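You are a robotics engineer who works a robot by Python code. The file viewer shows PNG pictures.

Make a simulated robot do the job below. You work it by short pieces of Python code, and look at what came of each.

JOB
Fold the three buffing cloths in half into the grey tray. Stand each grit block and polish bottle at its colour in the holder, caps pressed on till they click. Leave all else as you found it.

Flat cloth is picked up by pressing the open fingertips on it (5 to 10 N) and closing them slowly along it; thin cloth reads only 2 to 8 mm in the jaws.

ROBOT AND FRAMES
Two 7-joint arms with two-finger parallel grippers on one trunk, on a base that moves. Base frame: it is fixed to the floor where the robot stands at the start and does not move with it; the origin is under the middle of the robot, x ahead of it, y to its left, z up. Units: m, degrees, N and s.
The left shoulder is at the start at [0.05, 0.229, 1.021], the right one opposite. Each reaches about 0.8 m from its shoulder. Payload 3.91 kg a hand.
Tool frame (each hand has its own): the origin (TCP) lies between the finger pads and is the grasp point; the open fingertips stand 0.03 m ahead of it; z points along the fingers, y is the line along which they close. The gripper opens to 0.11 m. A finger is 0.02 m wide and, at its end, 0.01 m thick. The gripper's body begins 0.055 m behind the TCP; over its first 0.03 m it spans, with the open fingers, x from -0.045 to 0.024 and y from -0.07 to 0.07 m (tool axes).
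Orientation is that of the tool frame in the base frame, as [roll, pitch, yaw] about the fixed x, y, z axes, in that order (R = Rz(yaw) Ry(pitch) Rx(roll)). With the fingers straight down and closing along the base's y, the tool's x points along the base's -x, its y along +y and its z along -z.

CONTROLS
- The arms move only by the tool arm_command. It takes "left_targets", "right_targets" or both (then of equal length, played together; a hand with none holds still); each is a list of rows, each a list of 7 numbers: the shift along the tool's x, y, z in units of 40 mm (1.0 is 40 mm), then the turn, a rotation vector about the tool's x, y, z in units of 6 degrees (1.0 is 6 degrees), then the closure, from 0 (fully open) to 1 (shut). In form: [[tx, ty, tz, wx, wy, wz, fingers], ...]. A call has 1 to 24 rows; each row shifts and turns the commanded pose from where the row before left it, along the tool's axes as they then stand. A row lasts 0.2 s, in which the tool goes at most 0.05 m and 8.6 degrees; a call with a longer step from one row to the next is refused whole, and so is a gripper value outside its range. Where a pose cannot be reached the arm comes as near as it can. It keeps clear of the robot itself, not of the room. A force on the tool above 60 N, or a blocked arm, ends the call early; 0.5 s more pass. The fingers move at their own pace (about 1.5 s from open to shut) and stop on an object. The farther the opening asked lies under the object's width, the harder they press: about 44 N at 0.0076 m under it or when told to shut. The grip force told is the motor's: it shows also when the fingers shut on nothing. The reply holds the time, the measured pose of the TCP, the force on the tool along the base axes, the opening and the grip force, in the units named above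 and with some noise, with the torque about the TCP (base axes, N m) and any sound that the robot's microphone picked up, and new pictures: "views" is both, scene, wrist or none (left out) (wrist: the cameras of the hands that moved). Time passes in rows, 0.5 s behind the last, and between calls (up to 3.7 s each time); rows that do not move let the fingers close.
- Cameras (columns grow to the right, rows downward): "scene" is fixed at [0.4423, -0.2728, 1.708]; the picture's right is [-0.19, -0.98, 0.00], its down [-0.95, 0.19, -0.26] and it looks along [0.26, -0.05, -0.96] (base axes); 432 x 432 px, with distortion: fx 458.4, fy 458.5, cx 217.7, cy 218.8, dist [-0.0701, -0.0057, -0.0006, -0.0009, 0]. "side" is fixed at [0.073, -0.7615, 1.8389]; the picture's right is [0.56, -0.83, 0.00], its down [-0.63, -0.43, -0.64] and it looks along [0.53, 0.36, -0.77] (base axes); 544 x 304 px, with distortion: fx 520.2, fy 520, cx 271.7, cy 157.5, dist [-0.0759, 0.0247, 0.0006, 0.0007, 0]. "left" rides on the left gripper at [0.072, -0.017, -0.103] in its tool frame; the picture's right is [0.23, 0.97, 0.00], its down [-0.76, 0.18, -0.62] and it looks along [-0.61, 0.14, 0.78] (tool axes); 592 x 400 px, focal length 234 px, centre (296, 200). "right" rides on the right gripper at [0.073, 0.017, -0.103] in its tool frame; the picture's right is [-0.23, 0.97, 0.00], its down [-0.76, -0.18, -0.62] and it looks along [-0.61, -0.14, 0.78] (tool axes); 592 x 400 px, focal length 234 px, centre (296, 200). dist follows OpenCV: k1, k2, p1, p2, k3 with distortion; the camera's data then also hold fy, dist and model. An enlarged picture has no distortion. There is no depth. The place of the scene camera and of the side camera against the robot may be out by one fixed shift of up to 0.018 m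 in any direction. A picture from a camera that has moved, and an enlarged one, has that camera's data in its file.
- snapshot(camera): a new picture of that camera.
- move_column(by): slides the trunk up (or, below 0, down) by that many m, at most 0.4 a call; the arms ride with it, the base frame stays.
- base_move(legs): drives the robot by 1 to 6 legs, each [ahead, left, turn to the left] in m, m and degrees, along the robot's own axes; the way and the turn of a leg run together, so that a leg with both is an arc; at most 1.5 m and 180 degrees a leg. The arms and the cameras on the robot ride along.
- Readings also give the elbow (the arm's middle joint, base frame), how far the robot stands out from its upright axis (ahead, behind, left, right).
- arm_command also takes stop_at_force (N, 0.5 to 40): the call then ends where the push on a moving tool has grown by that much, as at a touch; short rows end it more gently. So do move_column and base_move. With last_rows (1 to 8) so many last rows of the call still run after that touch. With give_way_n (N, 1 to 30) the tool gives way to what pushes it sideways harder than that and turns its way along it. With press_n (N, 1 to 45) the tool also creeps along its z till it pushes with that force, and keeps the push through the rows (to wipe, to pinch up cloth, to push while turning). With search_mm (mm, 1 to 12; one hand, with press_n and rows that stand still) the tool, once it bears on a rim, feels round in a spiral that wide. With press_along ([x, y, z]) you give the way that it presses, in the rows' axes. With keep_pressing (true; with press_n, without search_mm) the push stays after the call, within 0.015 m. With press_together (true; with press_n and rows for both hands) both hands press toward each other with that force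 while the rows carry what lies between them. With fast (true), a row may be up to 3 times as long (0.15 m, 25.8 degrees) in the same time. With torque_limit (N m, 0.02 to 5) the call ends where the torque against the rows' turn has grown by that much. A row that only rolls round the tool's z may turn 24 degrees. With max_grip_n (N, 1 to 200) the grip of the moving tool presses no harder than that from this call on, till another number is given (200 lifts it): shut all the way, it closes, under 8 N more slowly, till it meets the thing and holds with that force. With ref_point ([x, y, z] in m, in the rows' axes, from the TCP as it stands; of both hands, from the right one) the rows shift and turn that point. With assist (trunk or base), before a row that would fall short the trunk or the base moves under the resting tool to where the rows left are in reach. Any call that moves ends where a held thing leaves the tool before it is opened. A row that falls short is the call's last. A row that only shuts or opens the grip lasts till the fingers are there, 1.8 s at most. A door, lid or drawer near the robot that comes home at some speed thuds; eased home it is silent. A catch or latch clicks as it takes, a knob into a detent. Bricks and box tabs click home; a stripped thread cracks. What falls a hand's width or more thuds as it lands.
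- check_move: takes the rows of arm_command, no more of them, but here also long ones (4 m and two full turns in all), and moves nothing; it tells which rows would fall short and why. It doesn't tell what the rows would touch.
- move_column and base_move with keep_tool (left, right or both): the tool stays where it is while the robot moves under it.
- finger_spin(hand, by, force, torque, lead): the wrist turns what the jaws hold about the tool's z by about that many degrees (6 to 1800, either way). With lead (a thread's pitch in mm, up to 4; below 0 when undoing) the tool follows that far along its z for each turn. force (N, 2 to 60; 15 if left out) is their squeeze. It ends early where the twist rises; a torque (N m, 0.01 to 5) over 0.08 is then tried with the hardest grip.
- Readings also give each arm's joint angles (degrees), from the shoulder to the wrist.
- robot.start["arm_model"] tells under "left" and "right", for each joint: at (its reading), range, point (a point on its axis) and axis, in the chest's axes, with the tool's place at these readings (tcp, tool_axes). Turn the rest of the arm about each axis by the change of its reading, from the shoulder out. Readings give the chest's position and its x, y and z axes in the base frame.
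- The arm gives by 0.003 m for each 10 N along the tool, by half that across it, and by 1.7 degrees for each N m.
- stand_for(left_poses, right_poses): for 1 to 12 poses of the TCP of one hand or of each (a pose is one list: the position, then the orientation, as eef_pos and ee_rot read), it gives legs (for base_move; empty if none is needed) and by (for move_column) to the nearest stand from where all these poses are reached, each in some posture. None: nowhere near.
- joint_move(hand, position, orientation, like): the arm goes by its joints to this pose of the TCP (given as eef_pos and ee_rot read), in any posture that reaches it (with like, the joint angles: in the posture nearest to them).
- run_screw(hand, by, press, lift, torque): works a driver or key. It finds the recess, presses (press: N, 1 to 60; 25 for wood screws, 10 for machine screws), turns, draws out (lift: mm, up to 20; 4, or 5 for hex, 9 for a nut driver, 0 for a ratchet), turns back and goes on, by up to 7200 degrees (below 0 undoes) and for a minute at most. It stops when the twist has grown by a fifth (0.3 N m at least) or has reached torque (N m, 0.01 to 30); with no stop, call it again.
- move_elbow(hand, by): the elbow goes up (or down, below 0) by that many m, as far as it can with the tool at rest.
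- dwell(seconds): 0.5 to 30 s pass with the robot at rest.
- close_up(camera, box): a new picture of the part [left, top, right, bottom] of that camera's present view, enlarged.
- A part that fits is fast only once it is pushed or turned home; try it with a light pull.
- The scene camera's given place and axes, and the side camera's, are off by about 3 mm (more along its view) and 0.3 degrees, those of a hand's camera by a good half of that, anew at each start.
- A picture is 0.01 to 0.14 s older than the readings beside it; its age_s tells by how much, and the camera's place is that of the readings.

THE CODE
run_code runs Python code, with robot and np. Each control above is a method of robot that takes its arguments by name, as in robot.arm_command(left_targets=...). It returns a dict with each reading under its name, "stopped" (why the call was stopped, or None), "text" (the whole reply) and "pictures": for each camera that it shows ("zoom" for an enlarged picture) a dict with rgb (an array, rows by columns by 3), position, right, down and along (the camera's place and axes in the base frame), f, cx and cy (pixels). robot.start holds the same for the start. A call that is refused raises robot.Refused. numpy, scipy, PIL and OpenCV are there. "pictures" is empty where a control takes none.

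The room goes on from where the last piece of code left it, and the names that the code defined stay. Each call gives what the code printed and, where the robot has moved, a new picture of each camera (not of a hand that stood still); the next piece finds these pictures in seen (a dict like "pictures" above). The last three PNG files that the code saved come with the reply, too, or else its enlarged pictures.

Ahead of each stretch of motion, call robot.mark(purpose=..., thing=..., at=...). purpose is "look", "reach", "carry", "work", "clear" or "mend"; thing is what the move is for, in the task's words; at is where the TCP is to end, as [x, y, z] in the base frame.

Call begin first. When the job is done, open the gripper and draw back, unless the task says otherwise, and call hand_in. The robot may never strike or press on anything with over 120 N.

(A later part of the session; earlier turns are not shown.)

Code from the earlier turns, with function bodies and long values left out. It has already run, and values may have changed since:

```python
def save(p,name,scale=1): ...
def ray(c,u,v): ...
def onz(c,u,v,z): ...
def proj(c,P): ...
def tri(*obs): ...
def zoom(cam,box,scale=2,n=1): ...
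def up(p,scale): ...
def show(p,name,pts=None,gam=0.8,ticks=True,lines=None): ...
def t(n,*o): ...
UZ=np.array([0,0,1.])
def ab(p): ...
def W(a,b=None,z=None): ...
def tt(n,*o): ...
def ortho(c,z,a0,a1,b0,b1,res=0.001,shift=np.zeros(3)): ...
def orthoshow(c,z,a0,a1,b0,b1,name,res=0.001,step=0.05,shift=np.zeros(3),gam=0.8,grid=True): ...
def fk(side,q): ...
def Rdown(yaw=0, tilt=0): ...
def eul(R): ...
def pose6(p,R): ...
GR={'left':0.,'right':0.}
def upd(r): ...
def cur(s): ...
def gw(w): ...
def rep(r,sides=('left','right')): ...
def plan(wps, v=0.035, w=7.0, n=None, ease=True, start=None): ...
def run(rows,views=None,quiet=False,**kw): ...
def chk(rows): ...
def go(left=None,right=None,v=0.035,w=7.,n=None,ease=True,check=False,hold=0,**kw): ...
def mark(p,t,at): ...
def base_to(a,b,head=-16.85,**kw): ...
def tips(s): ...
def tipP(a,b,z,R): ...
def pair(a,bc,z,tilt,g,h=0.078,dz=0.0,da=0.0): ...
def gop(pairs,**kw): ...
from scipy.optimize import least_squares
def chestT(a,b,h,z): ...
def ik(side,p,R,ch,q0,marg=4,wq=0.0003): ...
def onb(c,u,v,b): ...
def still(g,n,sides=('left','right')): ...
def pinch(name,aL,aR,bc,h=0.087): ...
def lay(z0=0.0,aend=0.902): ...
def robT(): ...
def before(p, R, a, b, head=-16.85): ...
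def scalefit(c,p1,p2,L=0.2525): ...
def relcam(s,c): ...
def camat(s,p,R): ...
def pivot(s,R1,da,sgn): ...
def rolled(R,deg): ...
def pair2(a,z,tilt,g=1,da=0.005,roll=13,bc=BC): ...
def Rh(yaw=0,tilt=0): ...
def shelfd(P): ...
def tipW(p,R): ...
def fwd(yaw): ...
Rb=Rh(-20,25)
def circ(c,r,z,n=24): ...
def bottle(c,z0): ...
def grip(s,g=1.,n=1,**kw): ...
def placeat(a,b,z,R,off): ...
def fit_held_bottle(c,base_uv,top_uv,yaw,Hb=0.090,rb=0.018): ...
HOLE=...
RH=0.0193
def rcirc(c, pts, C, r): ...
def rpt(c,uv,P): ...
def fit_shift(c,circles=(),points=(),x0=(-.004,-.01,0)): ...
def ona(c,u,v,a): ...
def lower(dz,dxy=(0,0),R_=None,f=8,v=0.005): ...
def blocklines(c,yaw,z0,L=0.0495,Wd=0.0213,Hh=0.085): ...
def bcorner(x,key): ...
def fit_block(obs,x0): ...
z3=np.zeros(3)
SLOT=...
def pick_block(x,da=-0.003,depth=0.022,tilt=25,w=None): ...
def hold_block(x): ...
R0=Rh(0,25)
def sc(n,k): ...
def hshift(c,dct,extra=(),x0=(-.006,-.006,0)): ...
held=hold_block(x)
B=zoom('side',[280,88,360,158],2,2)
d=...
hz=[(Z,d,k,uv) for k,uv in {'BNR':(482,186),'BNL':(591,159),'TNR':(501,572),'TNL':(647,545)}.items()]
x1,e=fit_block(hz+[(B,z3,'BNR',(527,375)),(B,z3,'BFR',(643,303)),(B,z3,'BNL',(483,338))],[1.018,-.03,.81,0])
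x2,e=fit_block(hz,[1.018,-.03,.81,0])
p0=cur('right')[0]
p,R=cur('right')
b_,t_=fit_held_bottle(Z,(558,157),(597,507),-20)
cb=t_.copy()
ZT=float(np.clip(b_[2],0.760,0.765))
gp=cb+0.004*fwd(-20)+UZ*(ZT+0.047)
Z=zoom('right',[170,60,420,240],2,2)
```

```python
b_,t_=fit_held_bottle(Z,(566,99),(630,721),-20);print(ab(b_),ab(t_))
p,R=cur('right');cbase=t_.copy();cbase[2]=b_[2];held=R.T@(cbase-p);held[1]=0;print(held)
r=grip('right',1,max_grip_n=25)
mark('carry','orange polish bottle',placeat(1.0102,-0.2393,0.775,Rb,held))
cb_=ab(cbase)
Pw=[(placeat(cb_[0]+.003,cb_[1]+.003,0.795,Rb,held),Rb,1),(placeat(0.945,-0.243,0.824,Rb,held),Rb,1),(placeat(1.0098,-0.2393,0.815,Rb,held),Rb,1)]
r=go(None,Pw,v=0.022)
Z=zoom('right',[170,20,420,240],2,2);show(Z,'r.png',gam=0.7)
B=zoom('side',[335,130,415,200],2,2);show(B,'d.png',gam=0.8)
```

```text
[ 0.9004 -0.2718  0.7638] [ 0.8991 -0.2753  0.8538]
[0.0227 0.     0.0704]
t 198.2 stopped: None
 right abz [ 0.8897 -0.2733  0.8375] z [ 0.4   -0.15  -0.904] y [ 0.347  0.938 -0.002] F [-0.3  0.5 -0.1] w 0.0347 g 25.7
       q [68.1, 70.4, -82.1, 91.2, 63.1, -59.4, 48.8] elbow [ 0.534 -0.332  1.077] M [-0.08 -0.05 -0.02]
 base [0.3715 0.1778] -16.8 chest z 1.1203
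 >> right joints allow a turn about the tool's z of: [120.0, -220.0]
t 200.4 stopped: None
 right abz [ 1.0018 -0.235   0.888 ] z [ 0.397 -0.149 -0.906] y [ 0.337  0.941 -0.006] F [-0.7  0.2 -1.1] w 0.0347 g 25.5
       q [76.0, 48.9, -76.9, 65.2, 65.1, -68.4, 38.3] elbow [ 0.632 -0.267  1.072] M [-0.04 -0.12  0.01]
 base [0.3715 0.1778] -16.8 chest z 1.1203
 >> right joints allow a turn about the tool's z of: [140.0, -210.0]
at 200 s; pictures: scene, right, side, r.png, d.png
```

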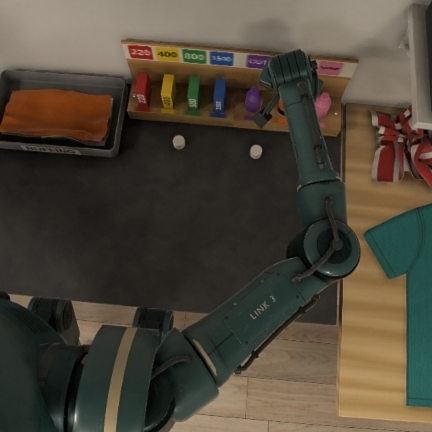

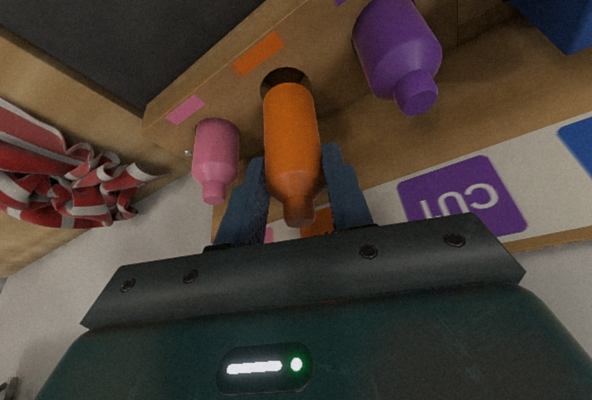

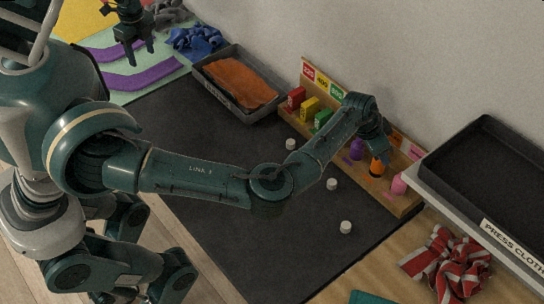

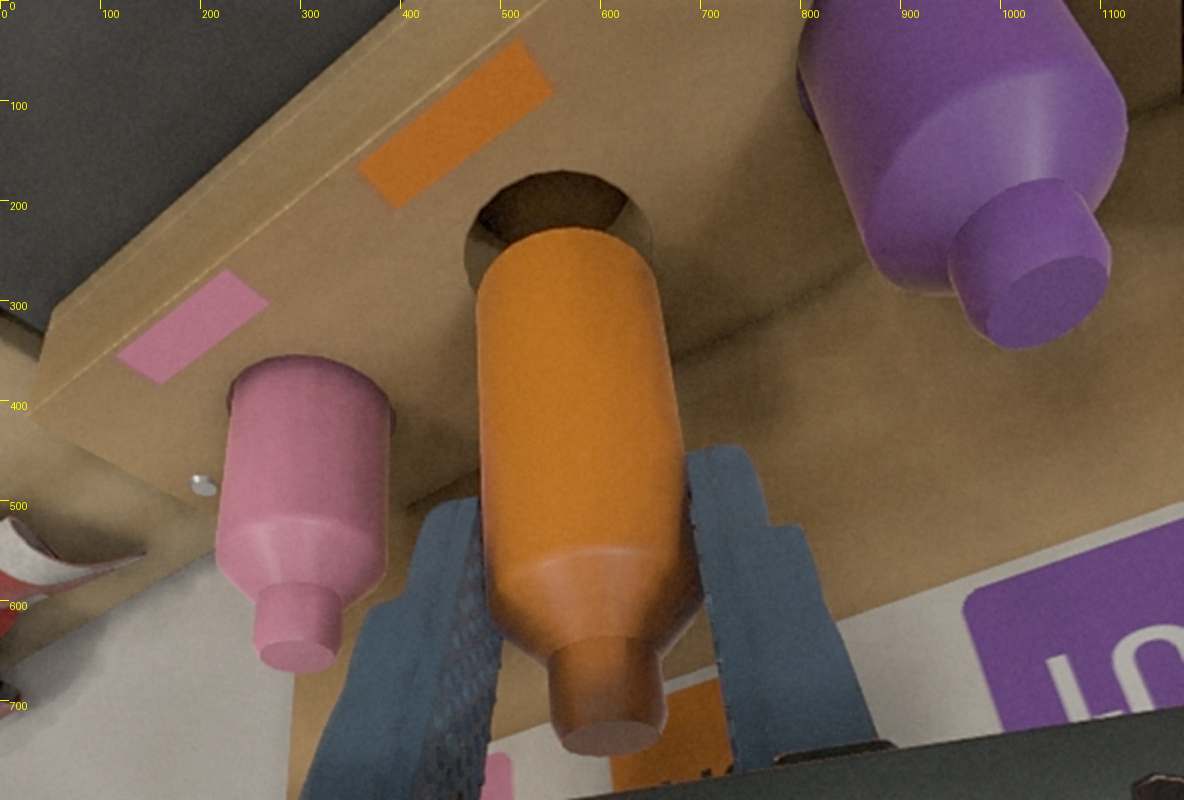

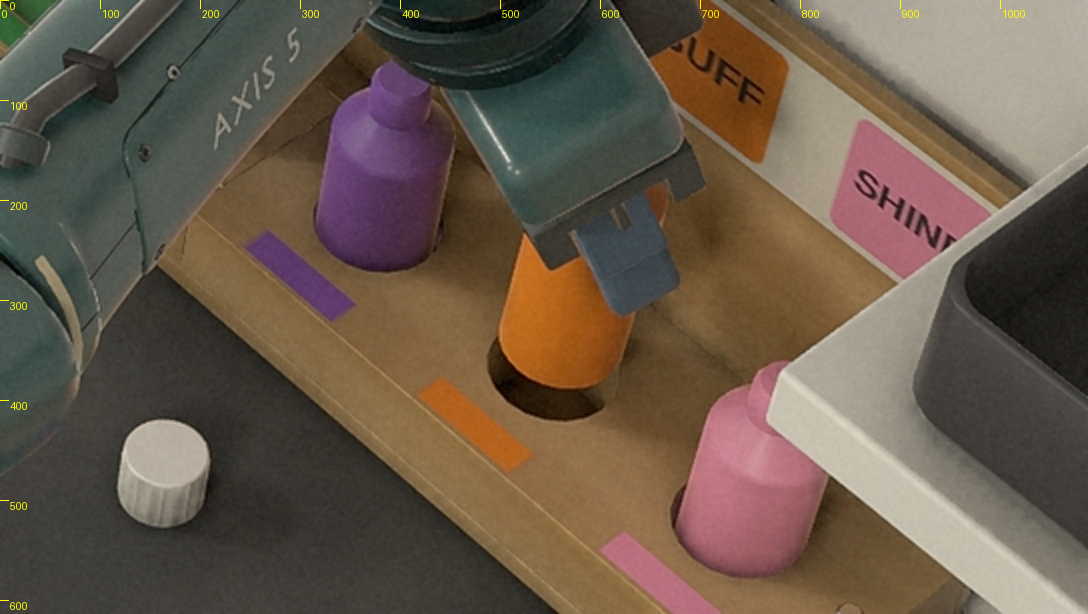

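```python
d,e=fit_shift(Z,[([(464,255),(475,217),(508,184),(560,170),(608,180),(640,207),(652,245)],HOLE['orange'],RH),([(227,402),(245,370),(297,355),(360,369),(395,415)],HOLE['pink'],RH)],[((203,486),(1.0185,-0.3469,0.7985)),((28,413),(0.9775,-0.357,0.7985)),((52,311),(0.9775,-0.357,0.7635))])
print('shift',d,e)
bz=[(477,303),(489,267),(523,238),(570,227),(613,237),(646,263)];bs=[(499,335),(510,360),(538,381),(570,388),(602,379),(620,358)]
s=least_squares(lambda P:np.array(rcirc(Z,bz,P+d,.018)+rcirc(B,bs,P,.018)),[1.015,-.233,.815]);print('base, fixed coords',s.x,s.fun.round(4))
m1=HOLE['orange']-s.x;p,R=cur('right');m2=HOLE['orange']+d-ab(p+R@held);print(m1,m2)
print('neck tops told: pink',ab(onz(Z,297,655,.862+d[2])),'purple',ab(onz(Z,1046,302,.862+d[2])))
m=(m1+m2)/2
if np.linalg.norm(m1[:2]-m2[:2])<0.002:
    r=lower(0.05,m[:2],Rb)
```

```text
shift [-0.0074 -0.0049  0.0018] 0.0014675437878989735
base, fixed coords [ 1.0183 -0.2333  0.8119] [-0.      0.0003  0.0004  0.0004 -0.     -0.0001 -0.0003 -0.0006 -0.0003  0.0001 -0.0001 -0.0002]
[-0.0003 -0.0004 -0.0136] [ 0.0002 -0.     -0.0144]
neck tops told: pink [ 1.0131 -0.3131  0.8638] purple [ 1.0085 -0.1654  0.8638]
t 203.7 stopped: stopped in row 9 (right hand): the force on the tool changed by as much as was asked; the commanded pose now lies on the row's line, as far along as the tool got
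 right abz [ 1.0021 -0.2353  0.8485] z [ 0.401 -0.149 -0.904] y [ 0.345  0.939 -0.002] F [-0.3  0.2  2. ] w 0.0347 g 24.5
       q [72.7, 47.8, -78.6, 62.9, 64.5, -63.1, 39.5] elbow [ 0.633 -0.263  1.058] M [-0.09 -0.13  0.01]
 base [0.3715 0.1778] -16.8 chest z 1.12
 >> right joints allow a turn about the tool's z of: [140.0, -210.0]
 >> stopped in row 9 (right hand): the force on the tool changed by as much as was asked; the commanded pose now lies on the row's line, as far along as the tool got
went down 0.03949999999999998
at 204 s; pictures: scene, right, side
```

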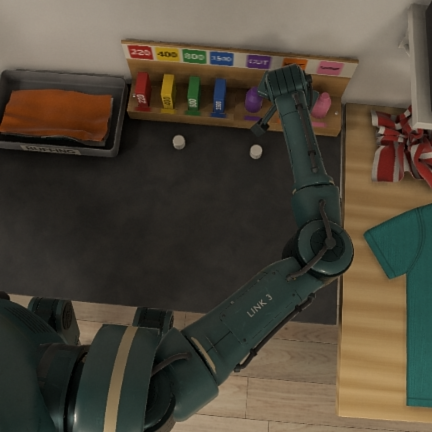

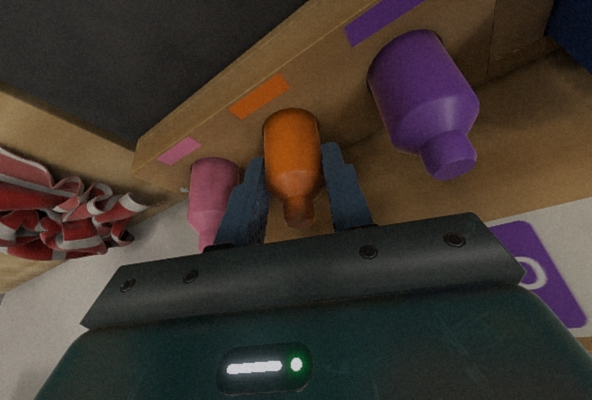

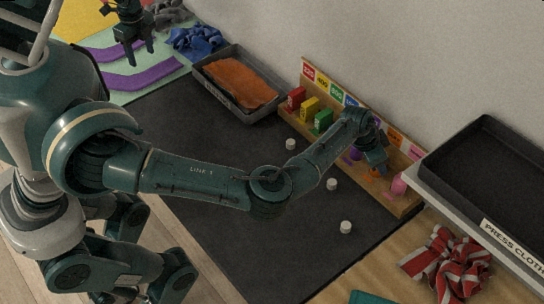

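```python
p,R=cur('right')
mark('clear','orange polish bottle',p-0.07*Rb[:,2])
r=grip('right',gw(0.046),quiet=True)
Rc=Rh(-20,20);ZT=0.7605
def caplines(c,z0):return [circ(c,.013,z0),circ(c,.013,z0+.02)]
cb=W(0.8462,-0.2965,0)
gp=cb+0.002*fwd(-20)+UZ*(ZT+0.0065)
mark('reach','cap',tipW(gp,Rc))
Pw=[(p-0.035*Rb[:,2]+0.002*UZ,Rb,None),(p-0.052*Rb[:,2]-0.03*fwd(-20)+0.003*UZ,Rb,None),(W(0.87,-0.278,0.868),Rc,gw(0.04)),(tipW(gp-0.045*Rc[:,2],Rc),Rc,gw(0.04))]
r=go(None,Pw,v=0.028)
Z=zoom('right',[190,20,390,200],2,2);show(Z,'r.png',gam=0.7,lines=caplines(cb,ZT))
A=zoom('scene',[232,70,352,190],2,3);show(A,'s.png',gam=0.8)
B=zoom('side',[335,125,425,200],2,3);show(B,'d.png',gam=0.8)
```

```text
t 206.9 stopped: None
 right abz [ 0.8236 -0.2885  0.8381] z [ 0.318 -0.117 -0.941] y [ 0.344  0.939 -0.   ] F [-0.5  0.7  0.4] w 0.0394 g 0.1
       q [62.1, 80.4, -77.4, 100.4, 68.2, -61.6, 45.9] elbow [ 0.484 -0.35   1.091] M [-0.08 -0.04 -0.02]
 base [0.3715 0.1778] -16.8 chest z 1.1201
 >> right joints allow a turn about the tool's z of: [120.0, -220.0]
at 207 s; pictures: scene, right, side, r.png, s.png, d.png
```

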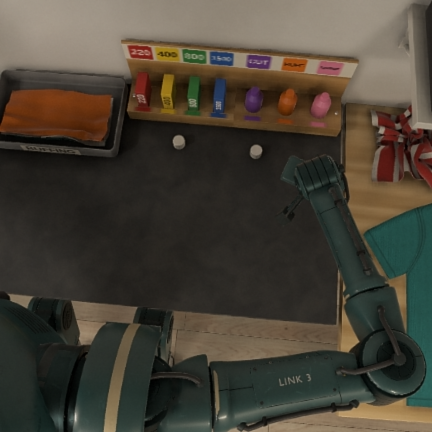

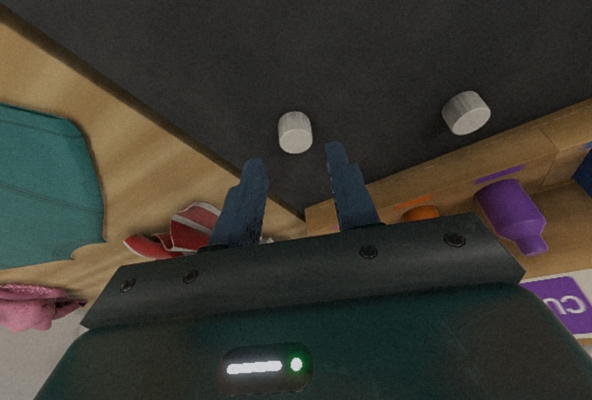

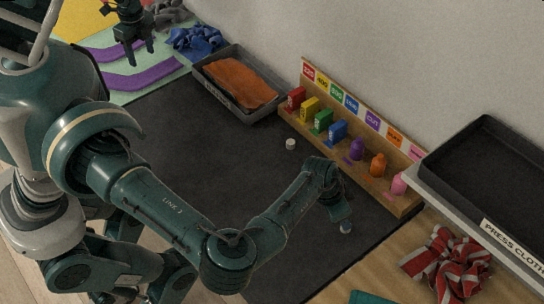

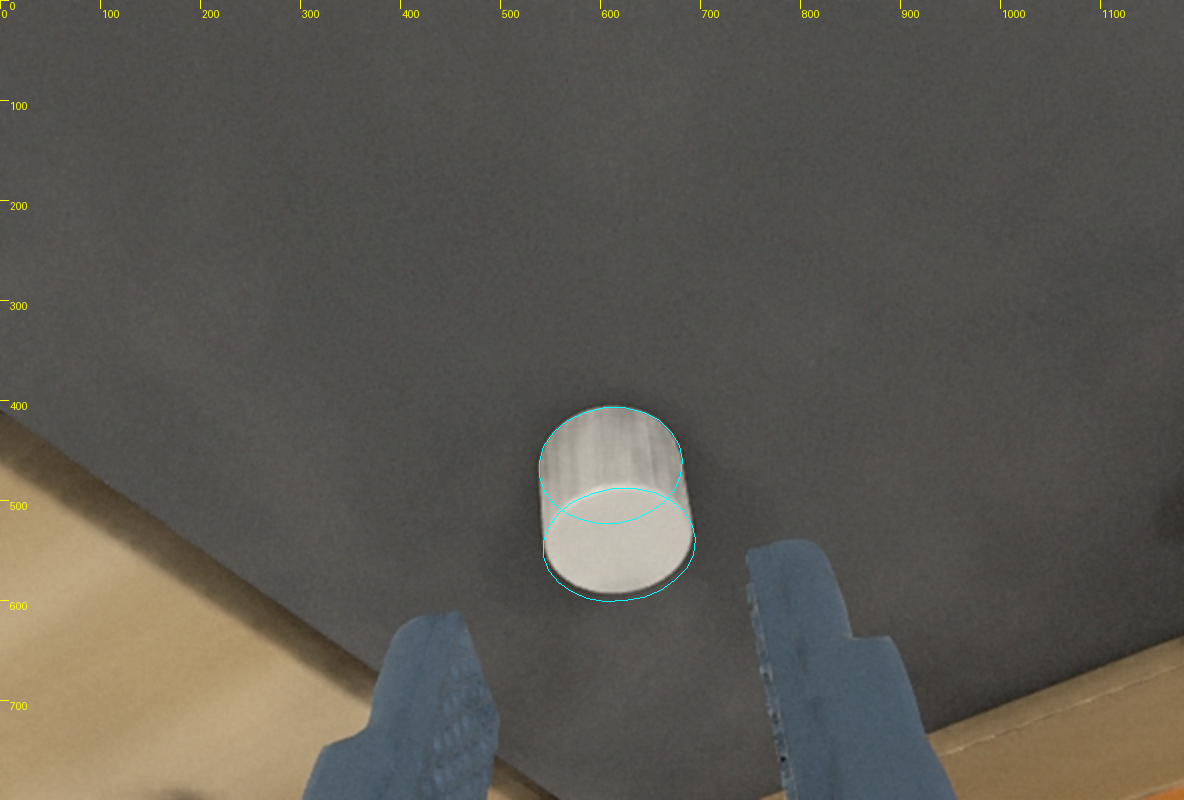

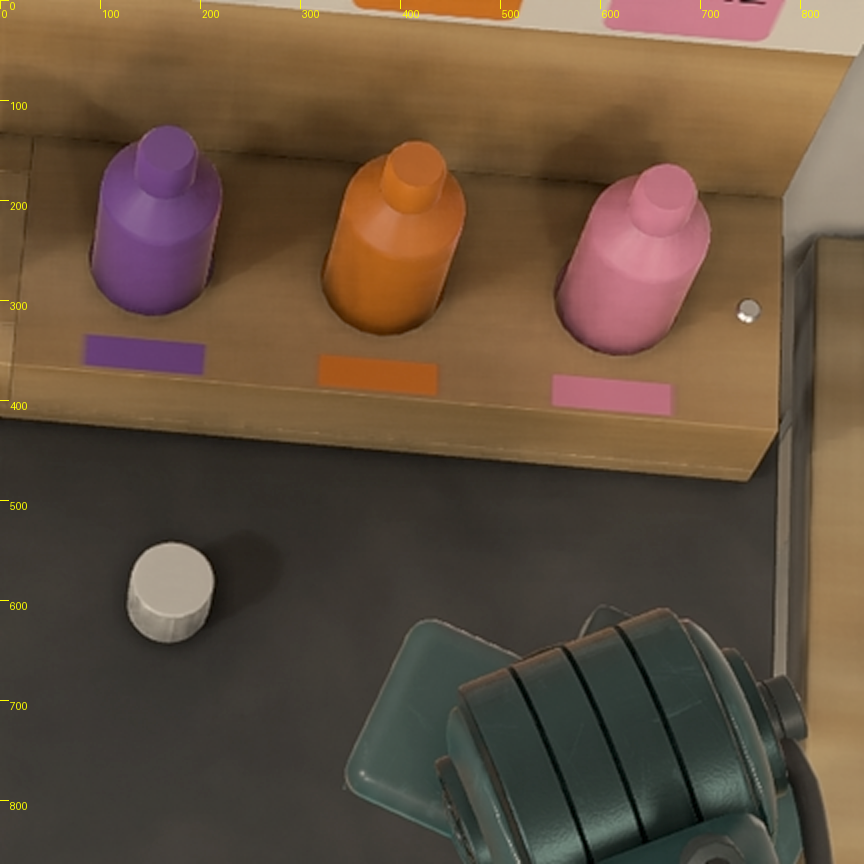

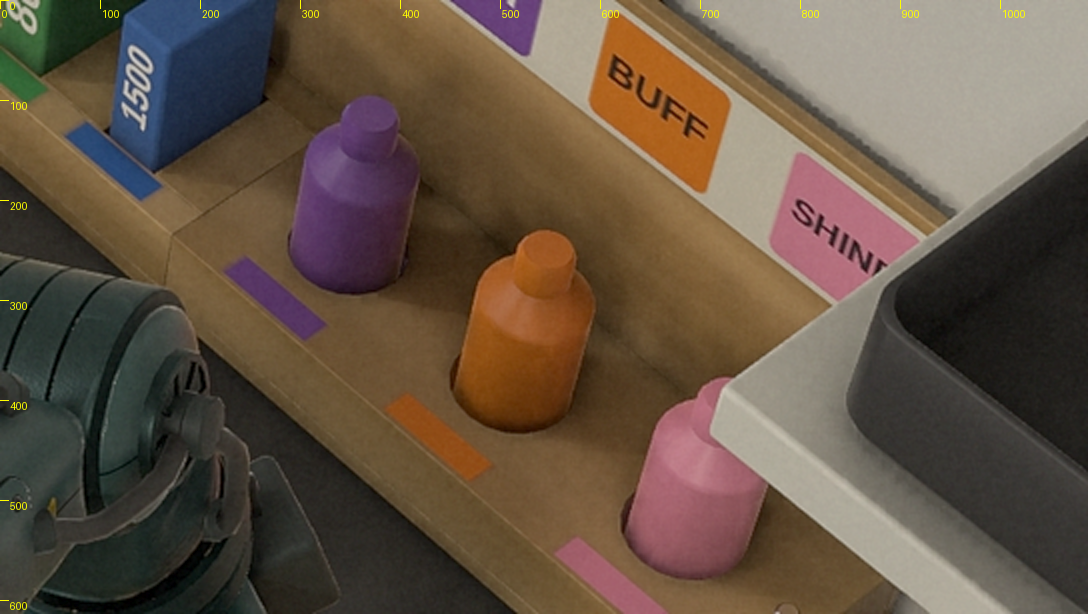

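```python
NECK={}
p_,e=tri((A,168,150),(B,372,115));NECK['purple']=ab(p_);print(NECK['purple'],e)
p_,e=tri((A,415,166),(B,547,250));NECK['orange']=ab(p_);print(NECK['orange'],e)
NECK['pink']=ab(onz(A,667,188,NECK['orange'][2]));print(NECK['pink'])
def fit_cap(c,bot,top,x0,Hc=0.0193):
    s=least_squares(lambda P:np.array(rcirc(c,bot,P,.0129)+rcirc(c,top,P+[0,0,Hc],.0126)),x0);return s.x,np.abs(s.fun).max()
xc,e=fit_cap(Z,[(540,462),(560,424),(612,406),(662,423),(682,458)],[(545,548),(565,502),(622,485),(672,502),(692,535),(670,574),(612,593),(565,580)],[.846,-.2965,.76]);print(xc,e)
cb=W(xc[0],xc[1],0)
s=least_squares(lambda P:np.array(rcirc(Z,[(540,462),(560,424),(612,406),(662,423),(682,458)],np.r_[P,ZT],.0129)+rcirc(Z,[(545,548),(565,502),(622,485),(672,502),(692,535),(670,574),(612,593),(565,580)],np.r_[P,ZT+.0193],.0126)),[.846,-.2965]);print(s.x);cb=W(s.x[0],s.x[1],0)
gp=cb+0.002*fwd(-20)+UZ*(ZT+0.0065)
r=go(None,[(tipW(gp-0.02*Rc[:,2],Rc),Rc,None),(tipW(gp,Rc),Rc,None)],v=0.012)
Z=zoom('right',[215,80,375,210],2,2);show(Z,'r.png',gam=0.7,lines=caplines(cb,ZT))
```

```text
[ 1.017  -0.1614  0.8632] [0.0001, 0.0001]
[ 1.0189 -0.2336  0.8632] [0.0002, 0.0002]
[ 1.0187 -0.3071  0.8632]
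[ 0.8469 -0.2971  0.7588] 0.00034796599275375636
[ 0.8456 -0.2963]
t 208.4 stopped: None
 right abz [ 0.8386 -0.294   0.7946] z [ 0.325 -0.112 -0.939] y [0.335 0.942 0.003] F [-0.7  0.3  0. ] w 0.0394 g 0.1
       q [62.8, 76.0, -84.1, 93.3, 67.2, -54.7, 45.1] elbow [ 0.504 -0.343  1.079] M [-0.02 -0.09  0.  ]
 base [0.3715 0.1778] -16.8 chest z 1.1195
 >> right joints allow a turn about the tool's z of: [130.0, -220.0]
at 208 s; pictures: scene, right, side, r.png
```

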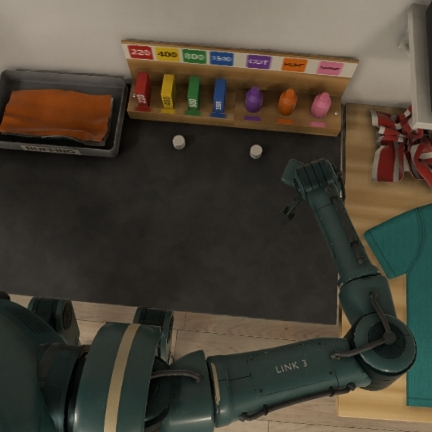

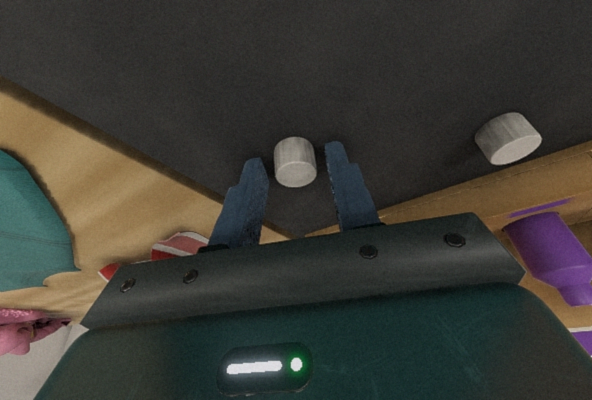

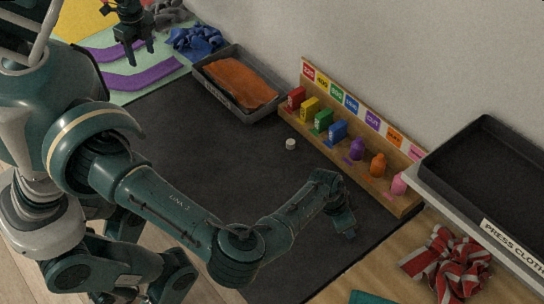

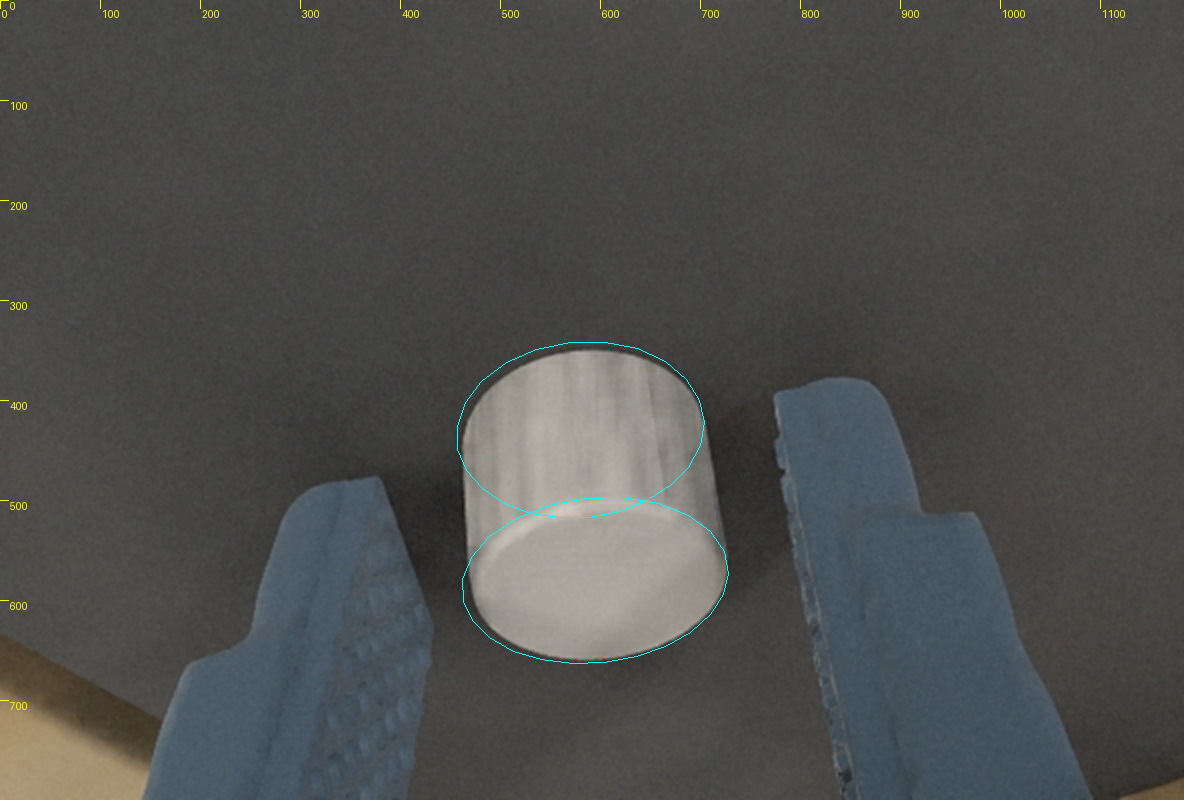

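```python
p,R=cur('right');held=R.T@(cb+UZ*(ZT+0.0006)-p);print(held);held[1]=0
r=grip('right',1,max_grip_n=200)
Rg=cur('right')[1]
mark('carry','cap',placeat(1.011,-0.312,0.85,Rc,held))
c_=ab(cb)
Pw=[(placeat(c_[0]+.003,c_[1],0.785,Rc,held),Rc,1),(placeat(0.92,-0.302,0.865,Rc,held),Rc,1),(placeat(0.985,-0.31,0.884,Rc,held),Rc,1),(placeat(1.011,-0.312,0.873,Rc,held),Rc,1)]
r=go(None,Pw,v=0.026)
Z=zoom('right',[215,60,375,210],2,3);show(Z,'r.png',gam=0.7)
B=zoom('side',[370,145,430,205],2,2);show(B,'d.png',gam=0.8)
A=zoom('scene',[290,60,360,130],2,2);show(A,'s.png',gam=0.8)
```

```text
[0.0046 0.     0.034 ]
t 209.1 stopped: None
 right abz [ 0.8385 -0.2941  0.7946] z [ 0.325 -0.112 -0.939] y [0.335 0.942 0.003] F [-0.8  0.4 -0.1] w 0.0238 g 44.0
       q [62.8, 76.0, -84.1, 93.3, 67.1, -54.7, 45.1] elbow [ 0.504 -0.343  1.078] M [-0.04 -0.11  0.  ]
 base [0.3715 0.1778] -16.8 chest z 1.1195
 >> right joints allow a turn about the tool's z of: [130.0, -220.0]
t 211.5 stopped: None
 right abz [ 1.0043 -0.3101  0.9067] z [ 0.319 -0.124 -0.94 ] y [ 0.342  0.94  -0.008] F [-0.5  0.5 -0.1] w 0.0238 g 43.8
       q [79.4, 46.3, -73.4, 45.6, 71.7, -72.3, 19.2] elbow [ 0.644 -0.257  1.083] M [-0.06 -0.06 -0.01]
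 base [0.3715 0.1778] -16.8 chest z 1.1195
 >> right joints allow a turn about the tool's z of: [150.0, -190.0]
at 212 s; pictures: scene, right, side, r.png, d.png, s.png
```

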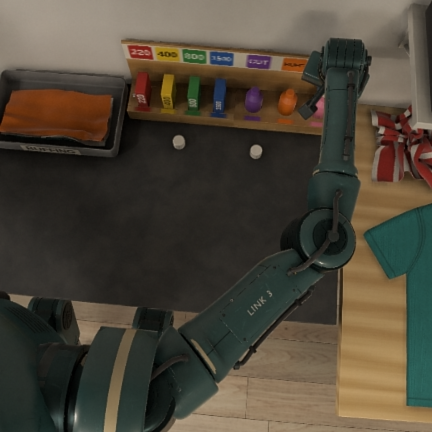

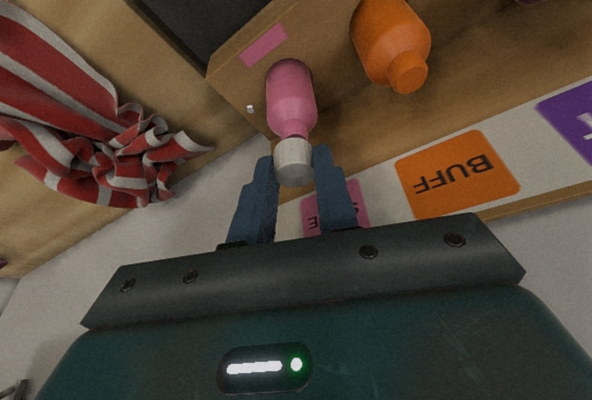

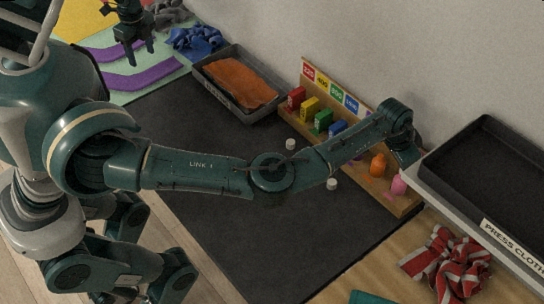

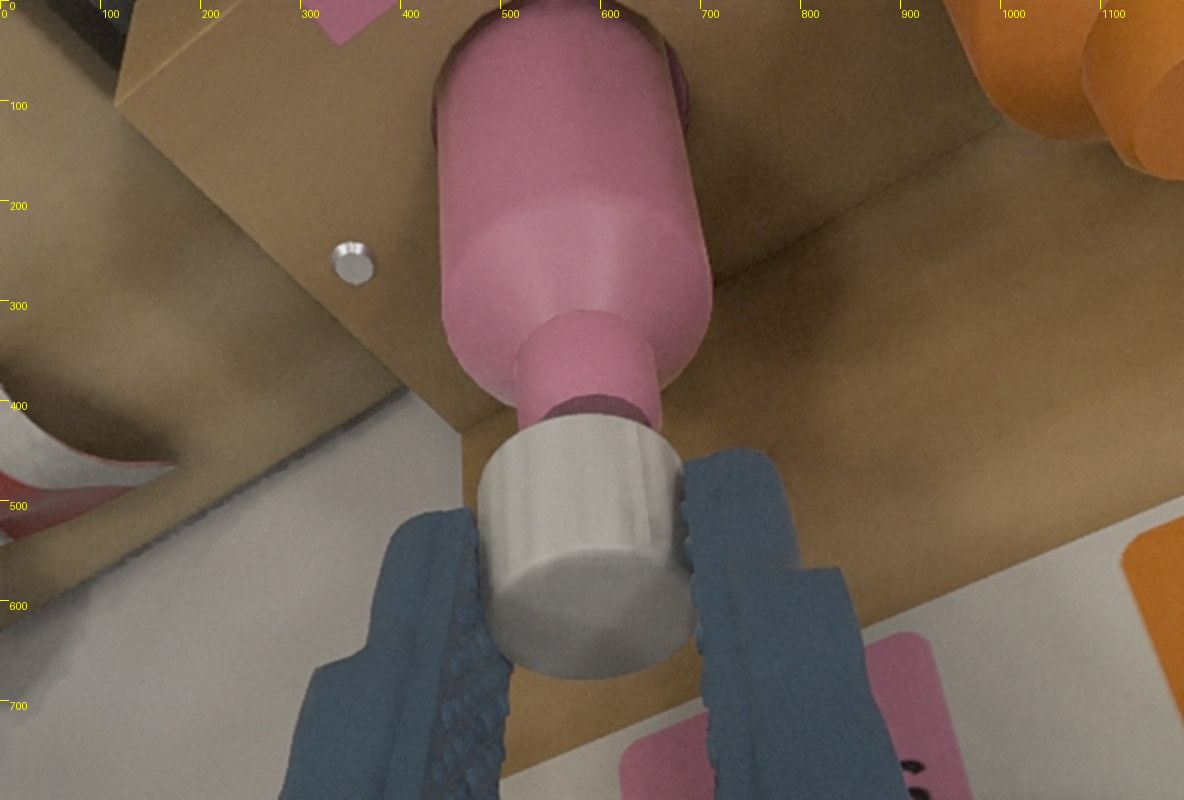

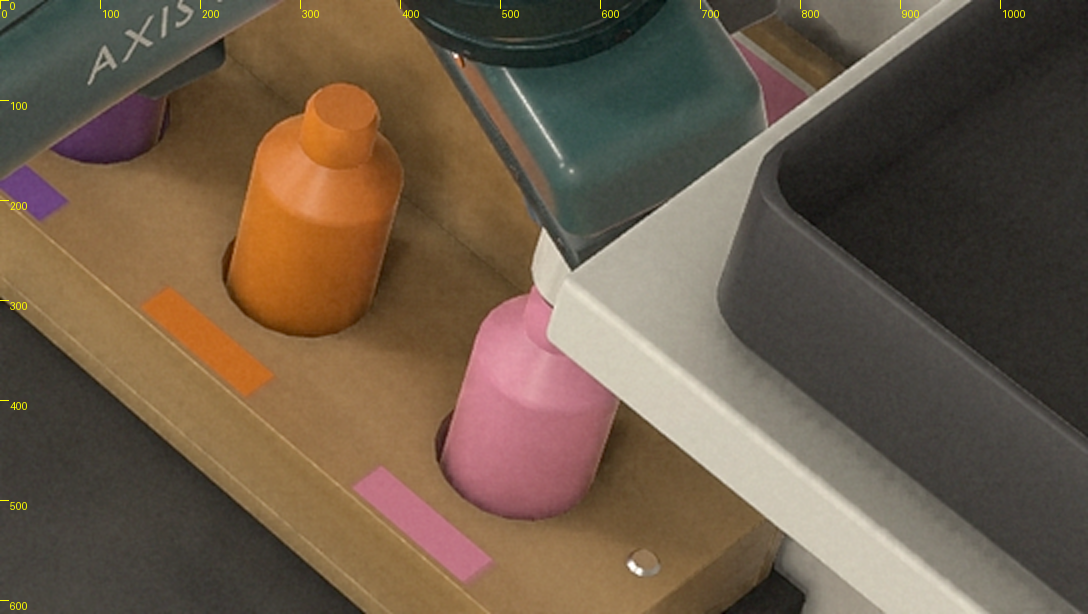

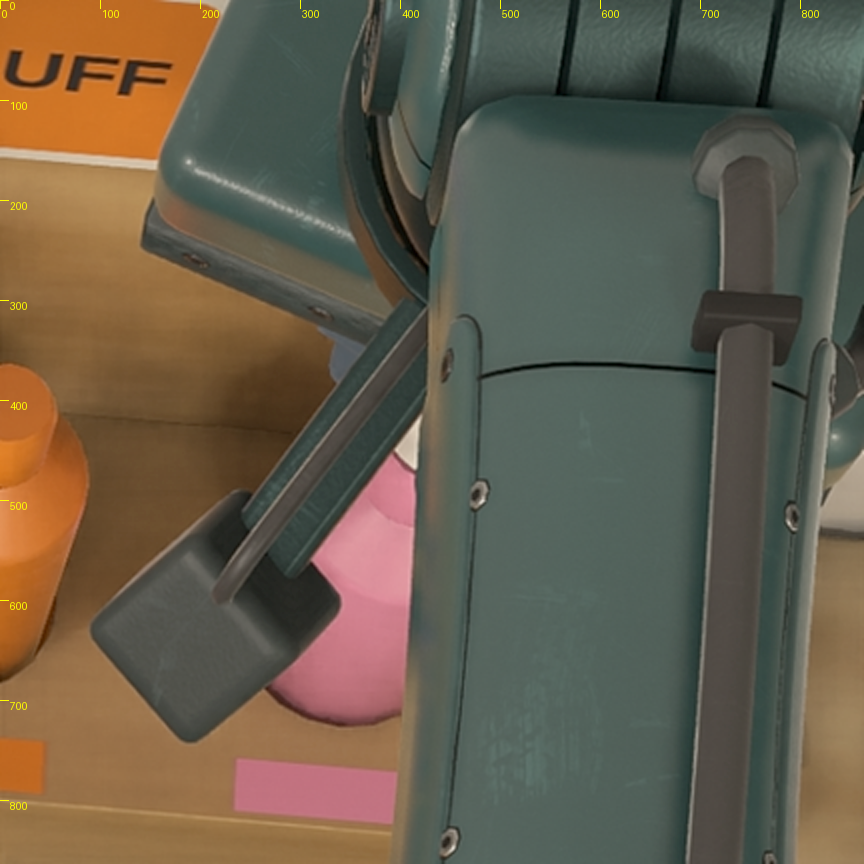

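```python
Zw=zoom('right',[190,0,450,180],2,2);show(Zw,'r.png',gam=0.7)
N=NECK['pink']
d,e=fit_shift(Z,[([(543,418),(565,400),(597,395),(628,402),(650,422)],N,.0077)],[((354,263),(1.0185,-0.3469,0.7990)),((114,105),(0.9775,-0.357,0.7985))],x0=(-.0075,-.005,.001));print('shift',d,e)
cz=[(478,497),(495,450),(535,422),(590,413),(640,424),(675,452)]
s=least_squares(lambda P:np.array(rcirc(Z,cz,P+d,.0129)+rcirc(B,[(531,268),(537,290),(552,305)],P,.0129)+rcirc(A,[(394,450),(402,463),(415,472)],P,.0129)),[1.018,-.307,.872]);print('cap bottom',s.x,s.fun.round(4),'move',N-s.x)
p,R=cur('right');print('model move',N+d-ab(p+R@held))
s=least_squares(lambda P:np.array(rcirc(Z,cz,np.r_[P,ab(p+R@held)[2]],.0129)),[1.011,-.312]);print('hand cam move',N[:2]+d[:2]-s.x)
```

```text
shift [-0.0073 -0.0046  0.003 ] 0.0009103047385139174
cap bottom [ 1.0204 -0.3096  0.8691] [-0.0001  0.0003  0.0006  0.0005  0.0002 -0.0001  0.0007 -0.     -0.0008 -0.0008 -0.0002 -0.0003] move [-0.0016  0.0025 -0.006 ]
model move [ 0.0004  0.0012 -0.007 ]
hand cam move [-0.0004  0.0019]
at 212 s; pictures: r.png
```

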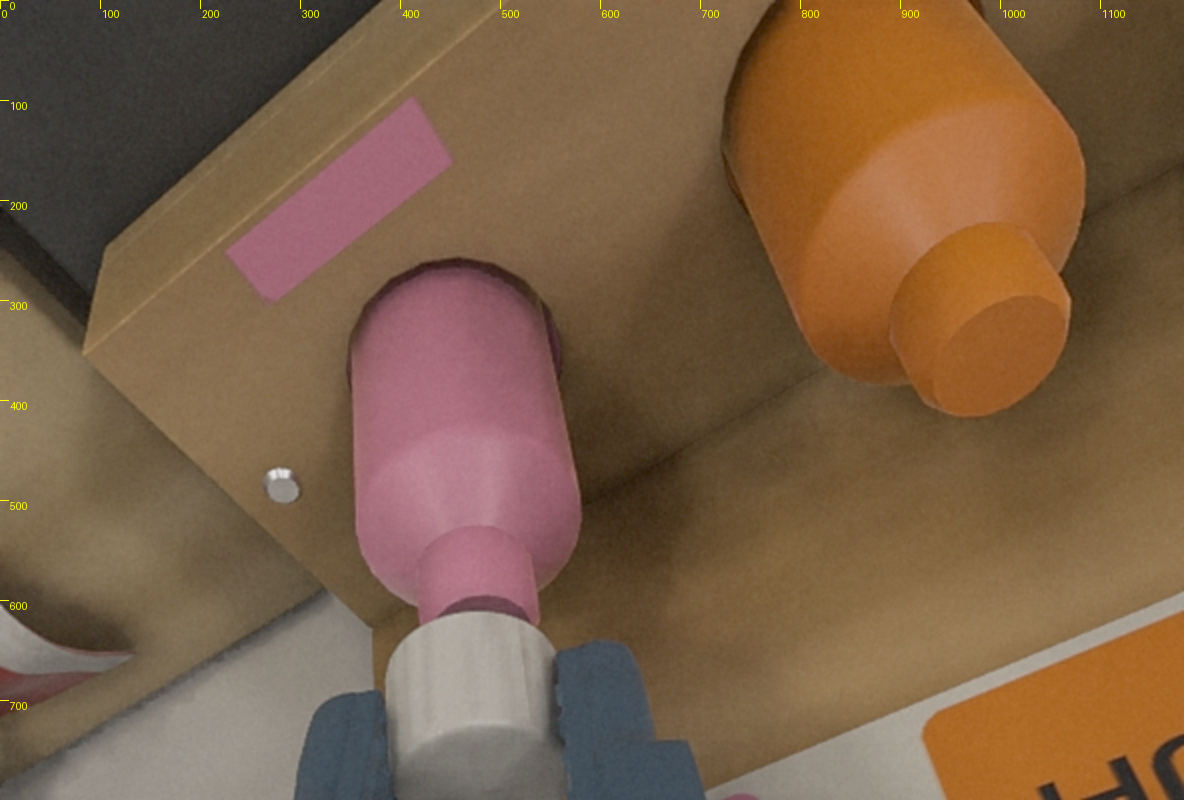

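```python
d2,e=fit_shift(Zw,[([(438,616),(455,600),(482,595),(508,601),(526,617)],N,.0077)],[((282,486),(1.0185,-0.3469,0.7990)),((84,354),(0.9775,-0.357,0.7985)),((1001,355),NECK['orange'])],x0=(-.0075,-.005,.001));print(d2,e)
p0,R=cur('right');m=N+d2-ab(p0+R@held);print('model move',m)
mark('work','cap',p0-0.022*UZ)
r=go(None,[(p0+W(-0.0004,0.0017,-0.003),Rc,1)],n=2,quiet=True)
r=go(None,[(p0+W(-0.0004,0.0017,-0.028),Rc,1)],v=0.0025,ease=False,stop_at_force=6)
print('went down',p0[2]-cur('right')[0][2])
show(zoom('right',[215,60,375,210],2,2),'r.png',gam=0.7)
```

```text
[-0.0073 -0.0047  0.0027] 0.0008252166299982239
model move [ 0.0004  0.0011 -0.0073]
t 215.0 stopped: stopped in row 10 (right hand): the force on the tool changed by as much as was asked; the commanded pose now lies on the row's line, as far along as the tool got
 right abz [ 1.0039 -0.3081  0.889 ] z [ 0.32  -0.116 -0.94 ] y [0.341 0.94  0.   ] F [-0.5  0.6  2.3] w 0.0238 g 44.3
       q [78.5, 46.3, -76.2, 45.1, 74.0, -69.4, 19.5] elbow [ 0.644 -0.257  1.08 ] M [-0.09 -0.06 -0.01]
 base [0.3715 0.1778] -16.8 chest z 1.1203
 >> right joints allow a turn about the tool's z of: [150.0, -190.0]
 >> stopped in row 10 (right hand): the force on the tool changed by as much as was asked; the commanded pose now lies on the row's line, as far along as the tool got
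went down 0.017699999999999938
at 215 s; pictures: scene, right, side, r.png
```

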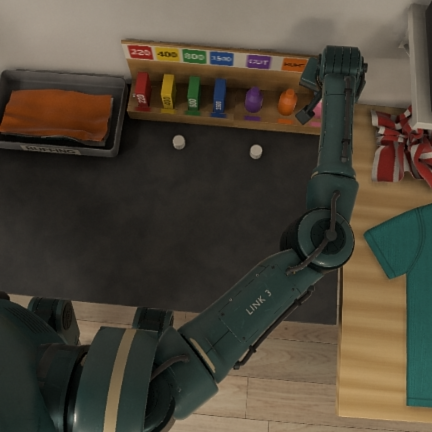

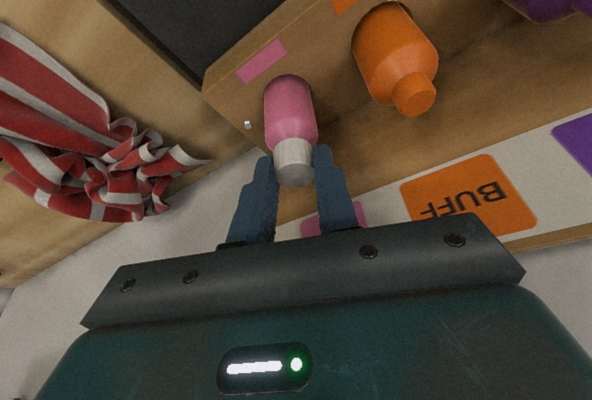

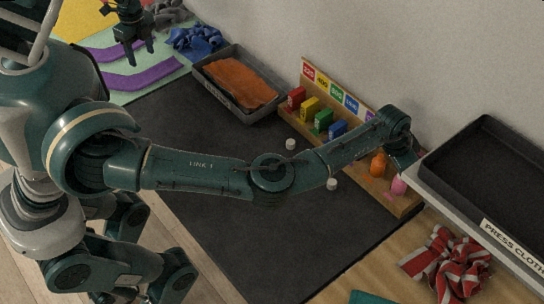

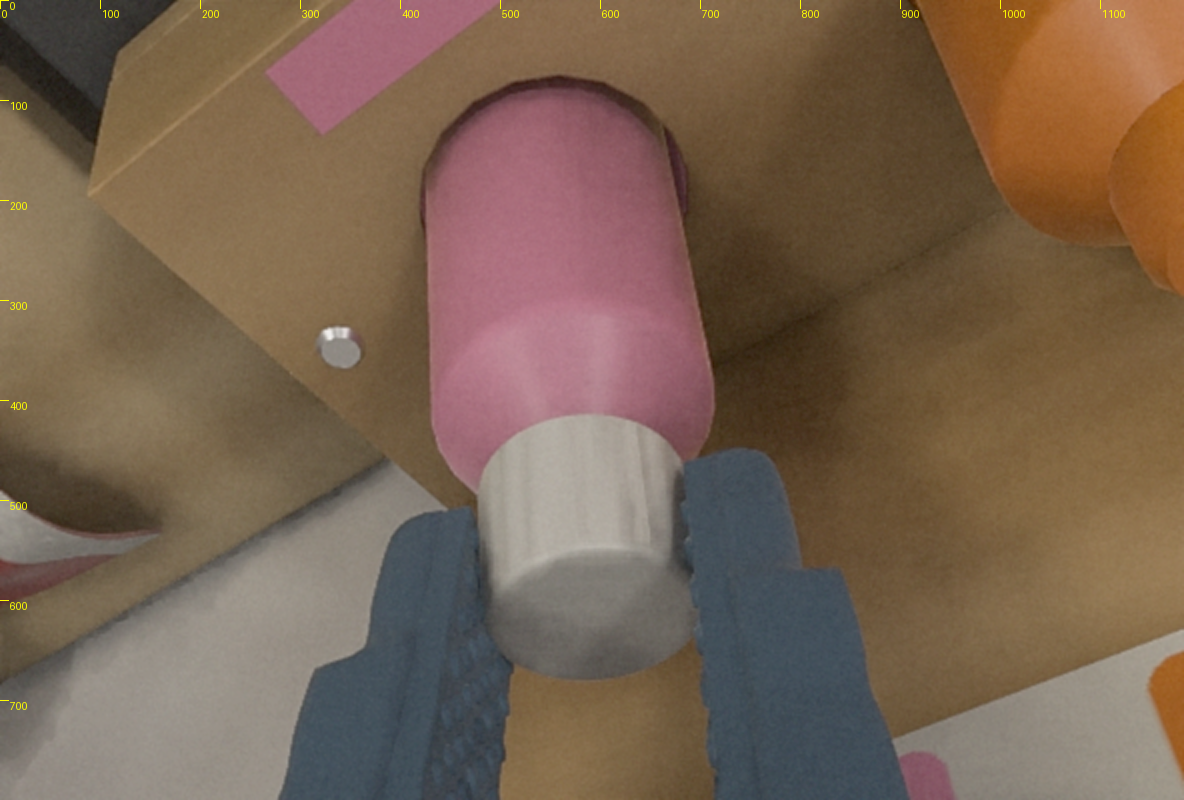

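```python
print(cur('right'), GR)
```

```text
(array([ 0.8715, -0.5859,  0.889 ]), array([[-0.7529,  0.599 ,  0.2726],
       [ 0.5633,  0.8007, -0.2039],
       [-0.3404,  0.    , -0.9403]])) {'left': 0.4545454545454546, 'right': 1.0}
at 215 s; pictures: none, as the robot has not moved
```

```python
p,R=cur('right');p_touch=p.copy()
mark('work','press the cap on the pink polish bottle',p-UZ*0.004)
r=run(still(1,8,('right',)),press_n=30,press_along=[float(x) for x in R.T@np.array([0,0,-1.])])
print(r['text'])
print('sank',p[2]-cur('right')[0][2])
```

```text
t 216.8 stopped: None
 right abz [ 1.0038 -0.3078  0.8877] z [ 0.339 -0.122 -0.933] y [0.344 0.939 0.002] F [-3.8 -0.5 29. ] w 0.0238 g 44.0
       q [77.7, 46.3, -75.7, 45.2, 73.5, -68.0, 19.8] elbow [ 0.644 -0.258  1.077] M [-0.24  0.05 -0.01]
 base [0.3715 0.1778] -16.8 chest z 1.1207
 >> right joints allow a turn about the tool's z of: [150.0, -190.0]
 >> heard: snap
time: 216.8
left_eef_pos: [0.8099, 0.1954, 0.9206]
left_ee_rot: [179.8, 0.1, 88.0]
left_force: [-0.5, 0.3, 0.0]
left_mean force: [-0.45, 0.26, -0.18]
left_moment: [-0.03, -0.07, 0.0]
left_width: 0.0592
left_grasp_force: 0.1
left_joint angles: [84.4, 63.9, -86.0, 128.1, 87.3, -90.7, -11.2]
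left_elbow: [0.744, 0.486, 1.1071]
right_eef_pos: [0.8715, -0.5856, 0.8877]
right_ee_rot: [179.9, 21.1, 143.0]
right_force: [-3.8, 0.6, 29.0]
right_mean force: [-3.22, 0.82, 21.99]
right_moment: [-0.21, 0.12, -0.01]
right_width: 0.0238
right_grasp_force: 44.0
right_joint angles: [77.7, 46.3, -75.7, 45.2, 73.5, -68.0, 19.8]
right_elbow: [0.5412, -0.4331, 1.0771]
right joints allow a turn about the tool's z of: [150.0, -190.0]
trunk travel left (down, up): [-0.341, 0.162]
robot x, y, heading: [0.4071, 0.0625, -16.8]
stands out: [0.66, 0.3, 0.56, 0.55]
chest position: [0.4029, 0.07, 1.1207]
chest axes: [[0.9578, -0.2875, 0.0035], [0.2876, 0.9578, -0.0024], [-0.0026, 0.0033, 1.0]]
heard: snap
sank 0.0012999999999999678
at 217 s; pictures: scene, side
```

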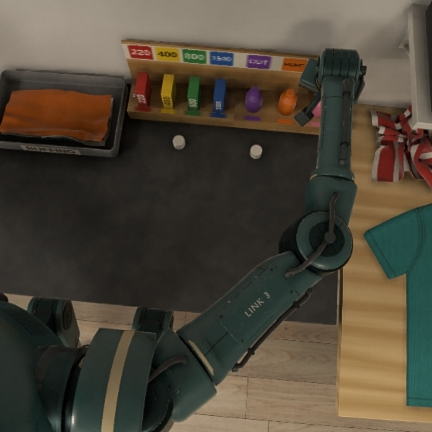

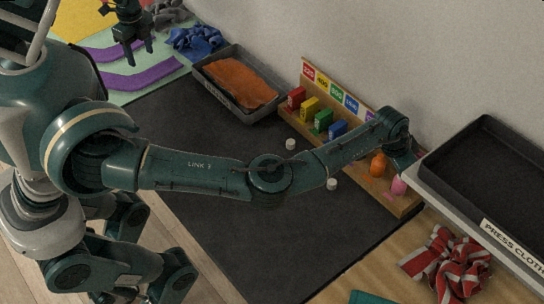

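```python
c=zoom('right',[230,130,400,300],1,2);show(c,'a.png');print(c['rgb'].shape)
r=robot.snapshot(camera='right');show(r['pictures']['right'],'b.png')
```

```text
(400, 592, 3)
at 217 s; pictures: a.png, b.png
```

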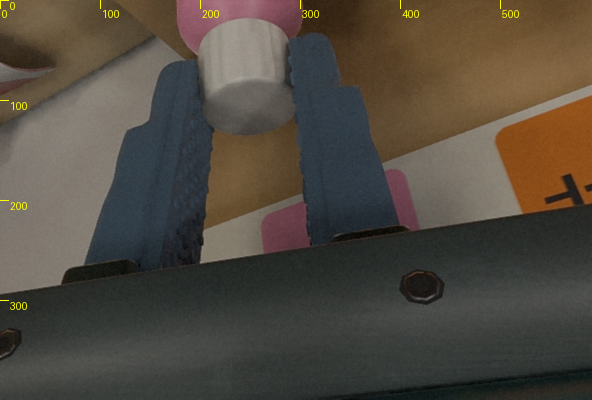

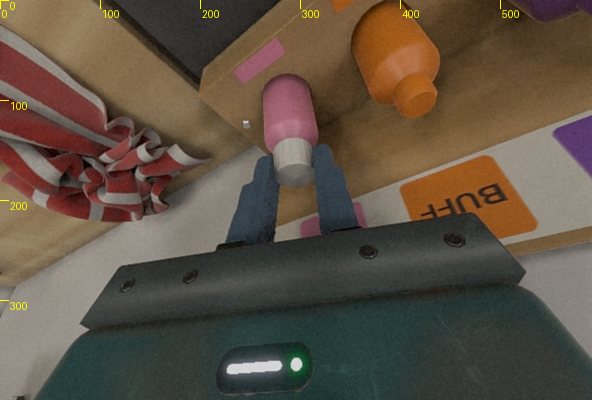

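```python
c=zoom('right',[200,70,340,170],2,3);show(c,'a.png');print(c['rgb'].shape)
print(ab(onz(r['pictures']['right'],246,123,0.785)))
```

```text
(800, 1184, 3)
[ 1.0195 -0.3609  0.785 ]
at 217 s; pictures: a.png
```

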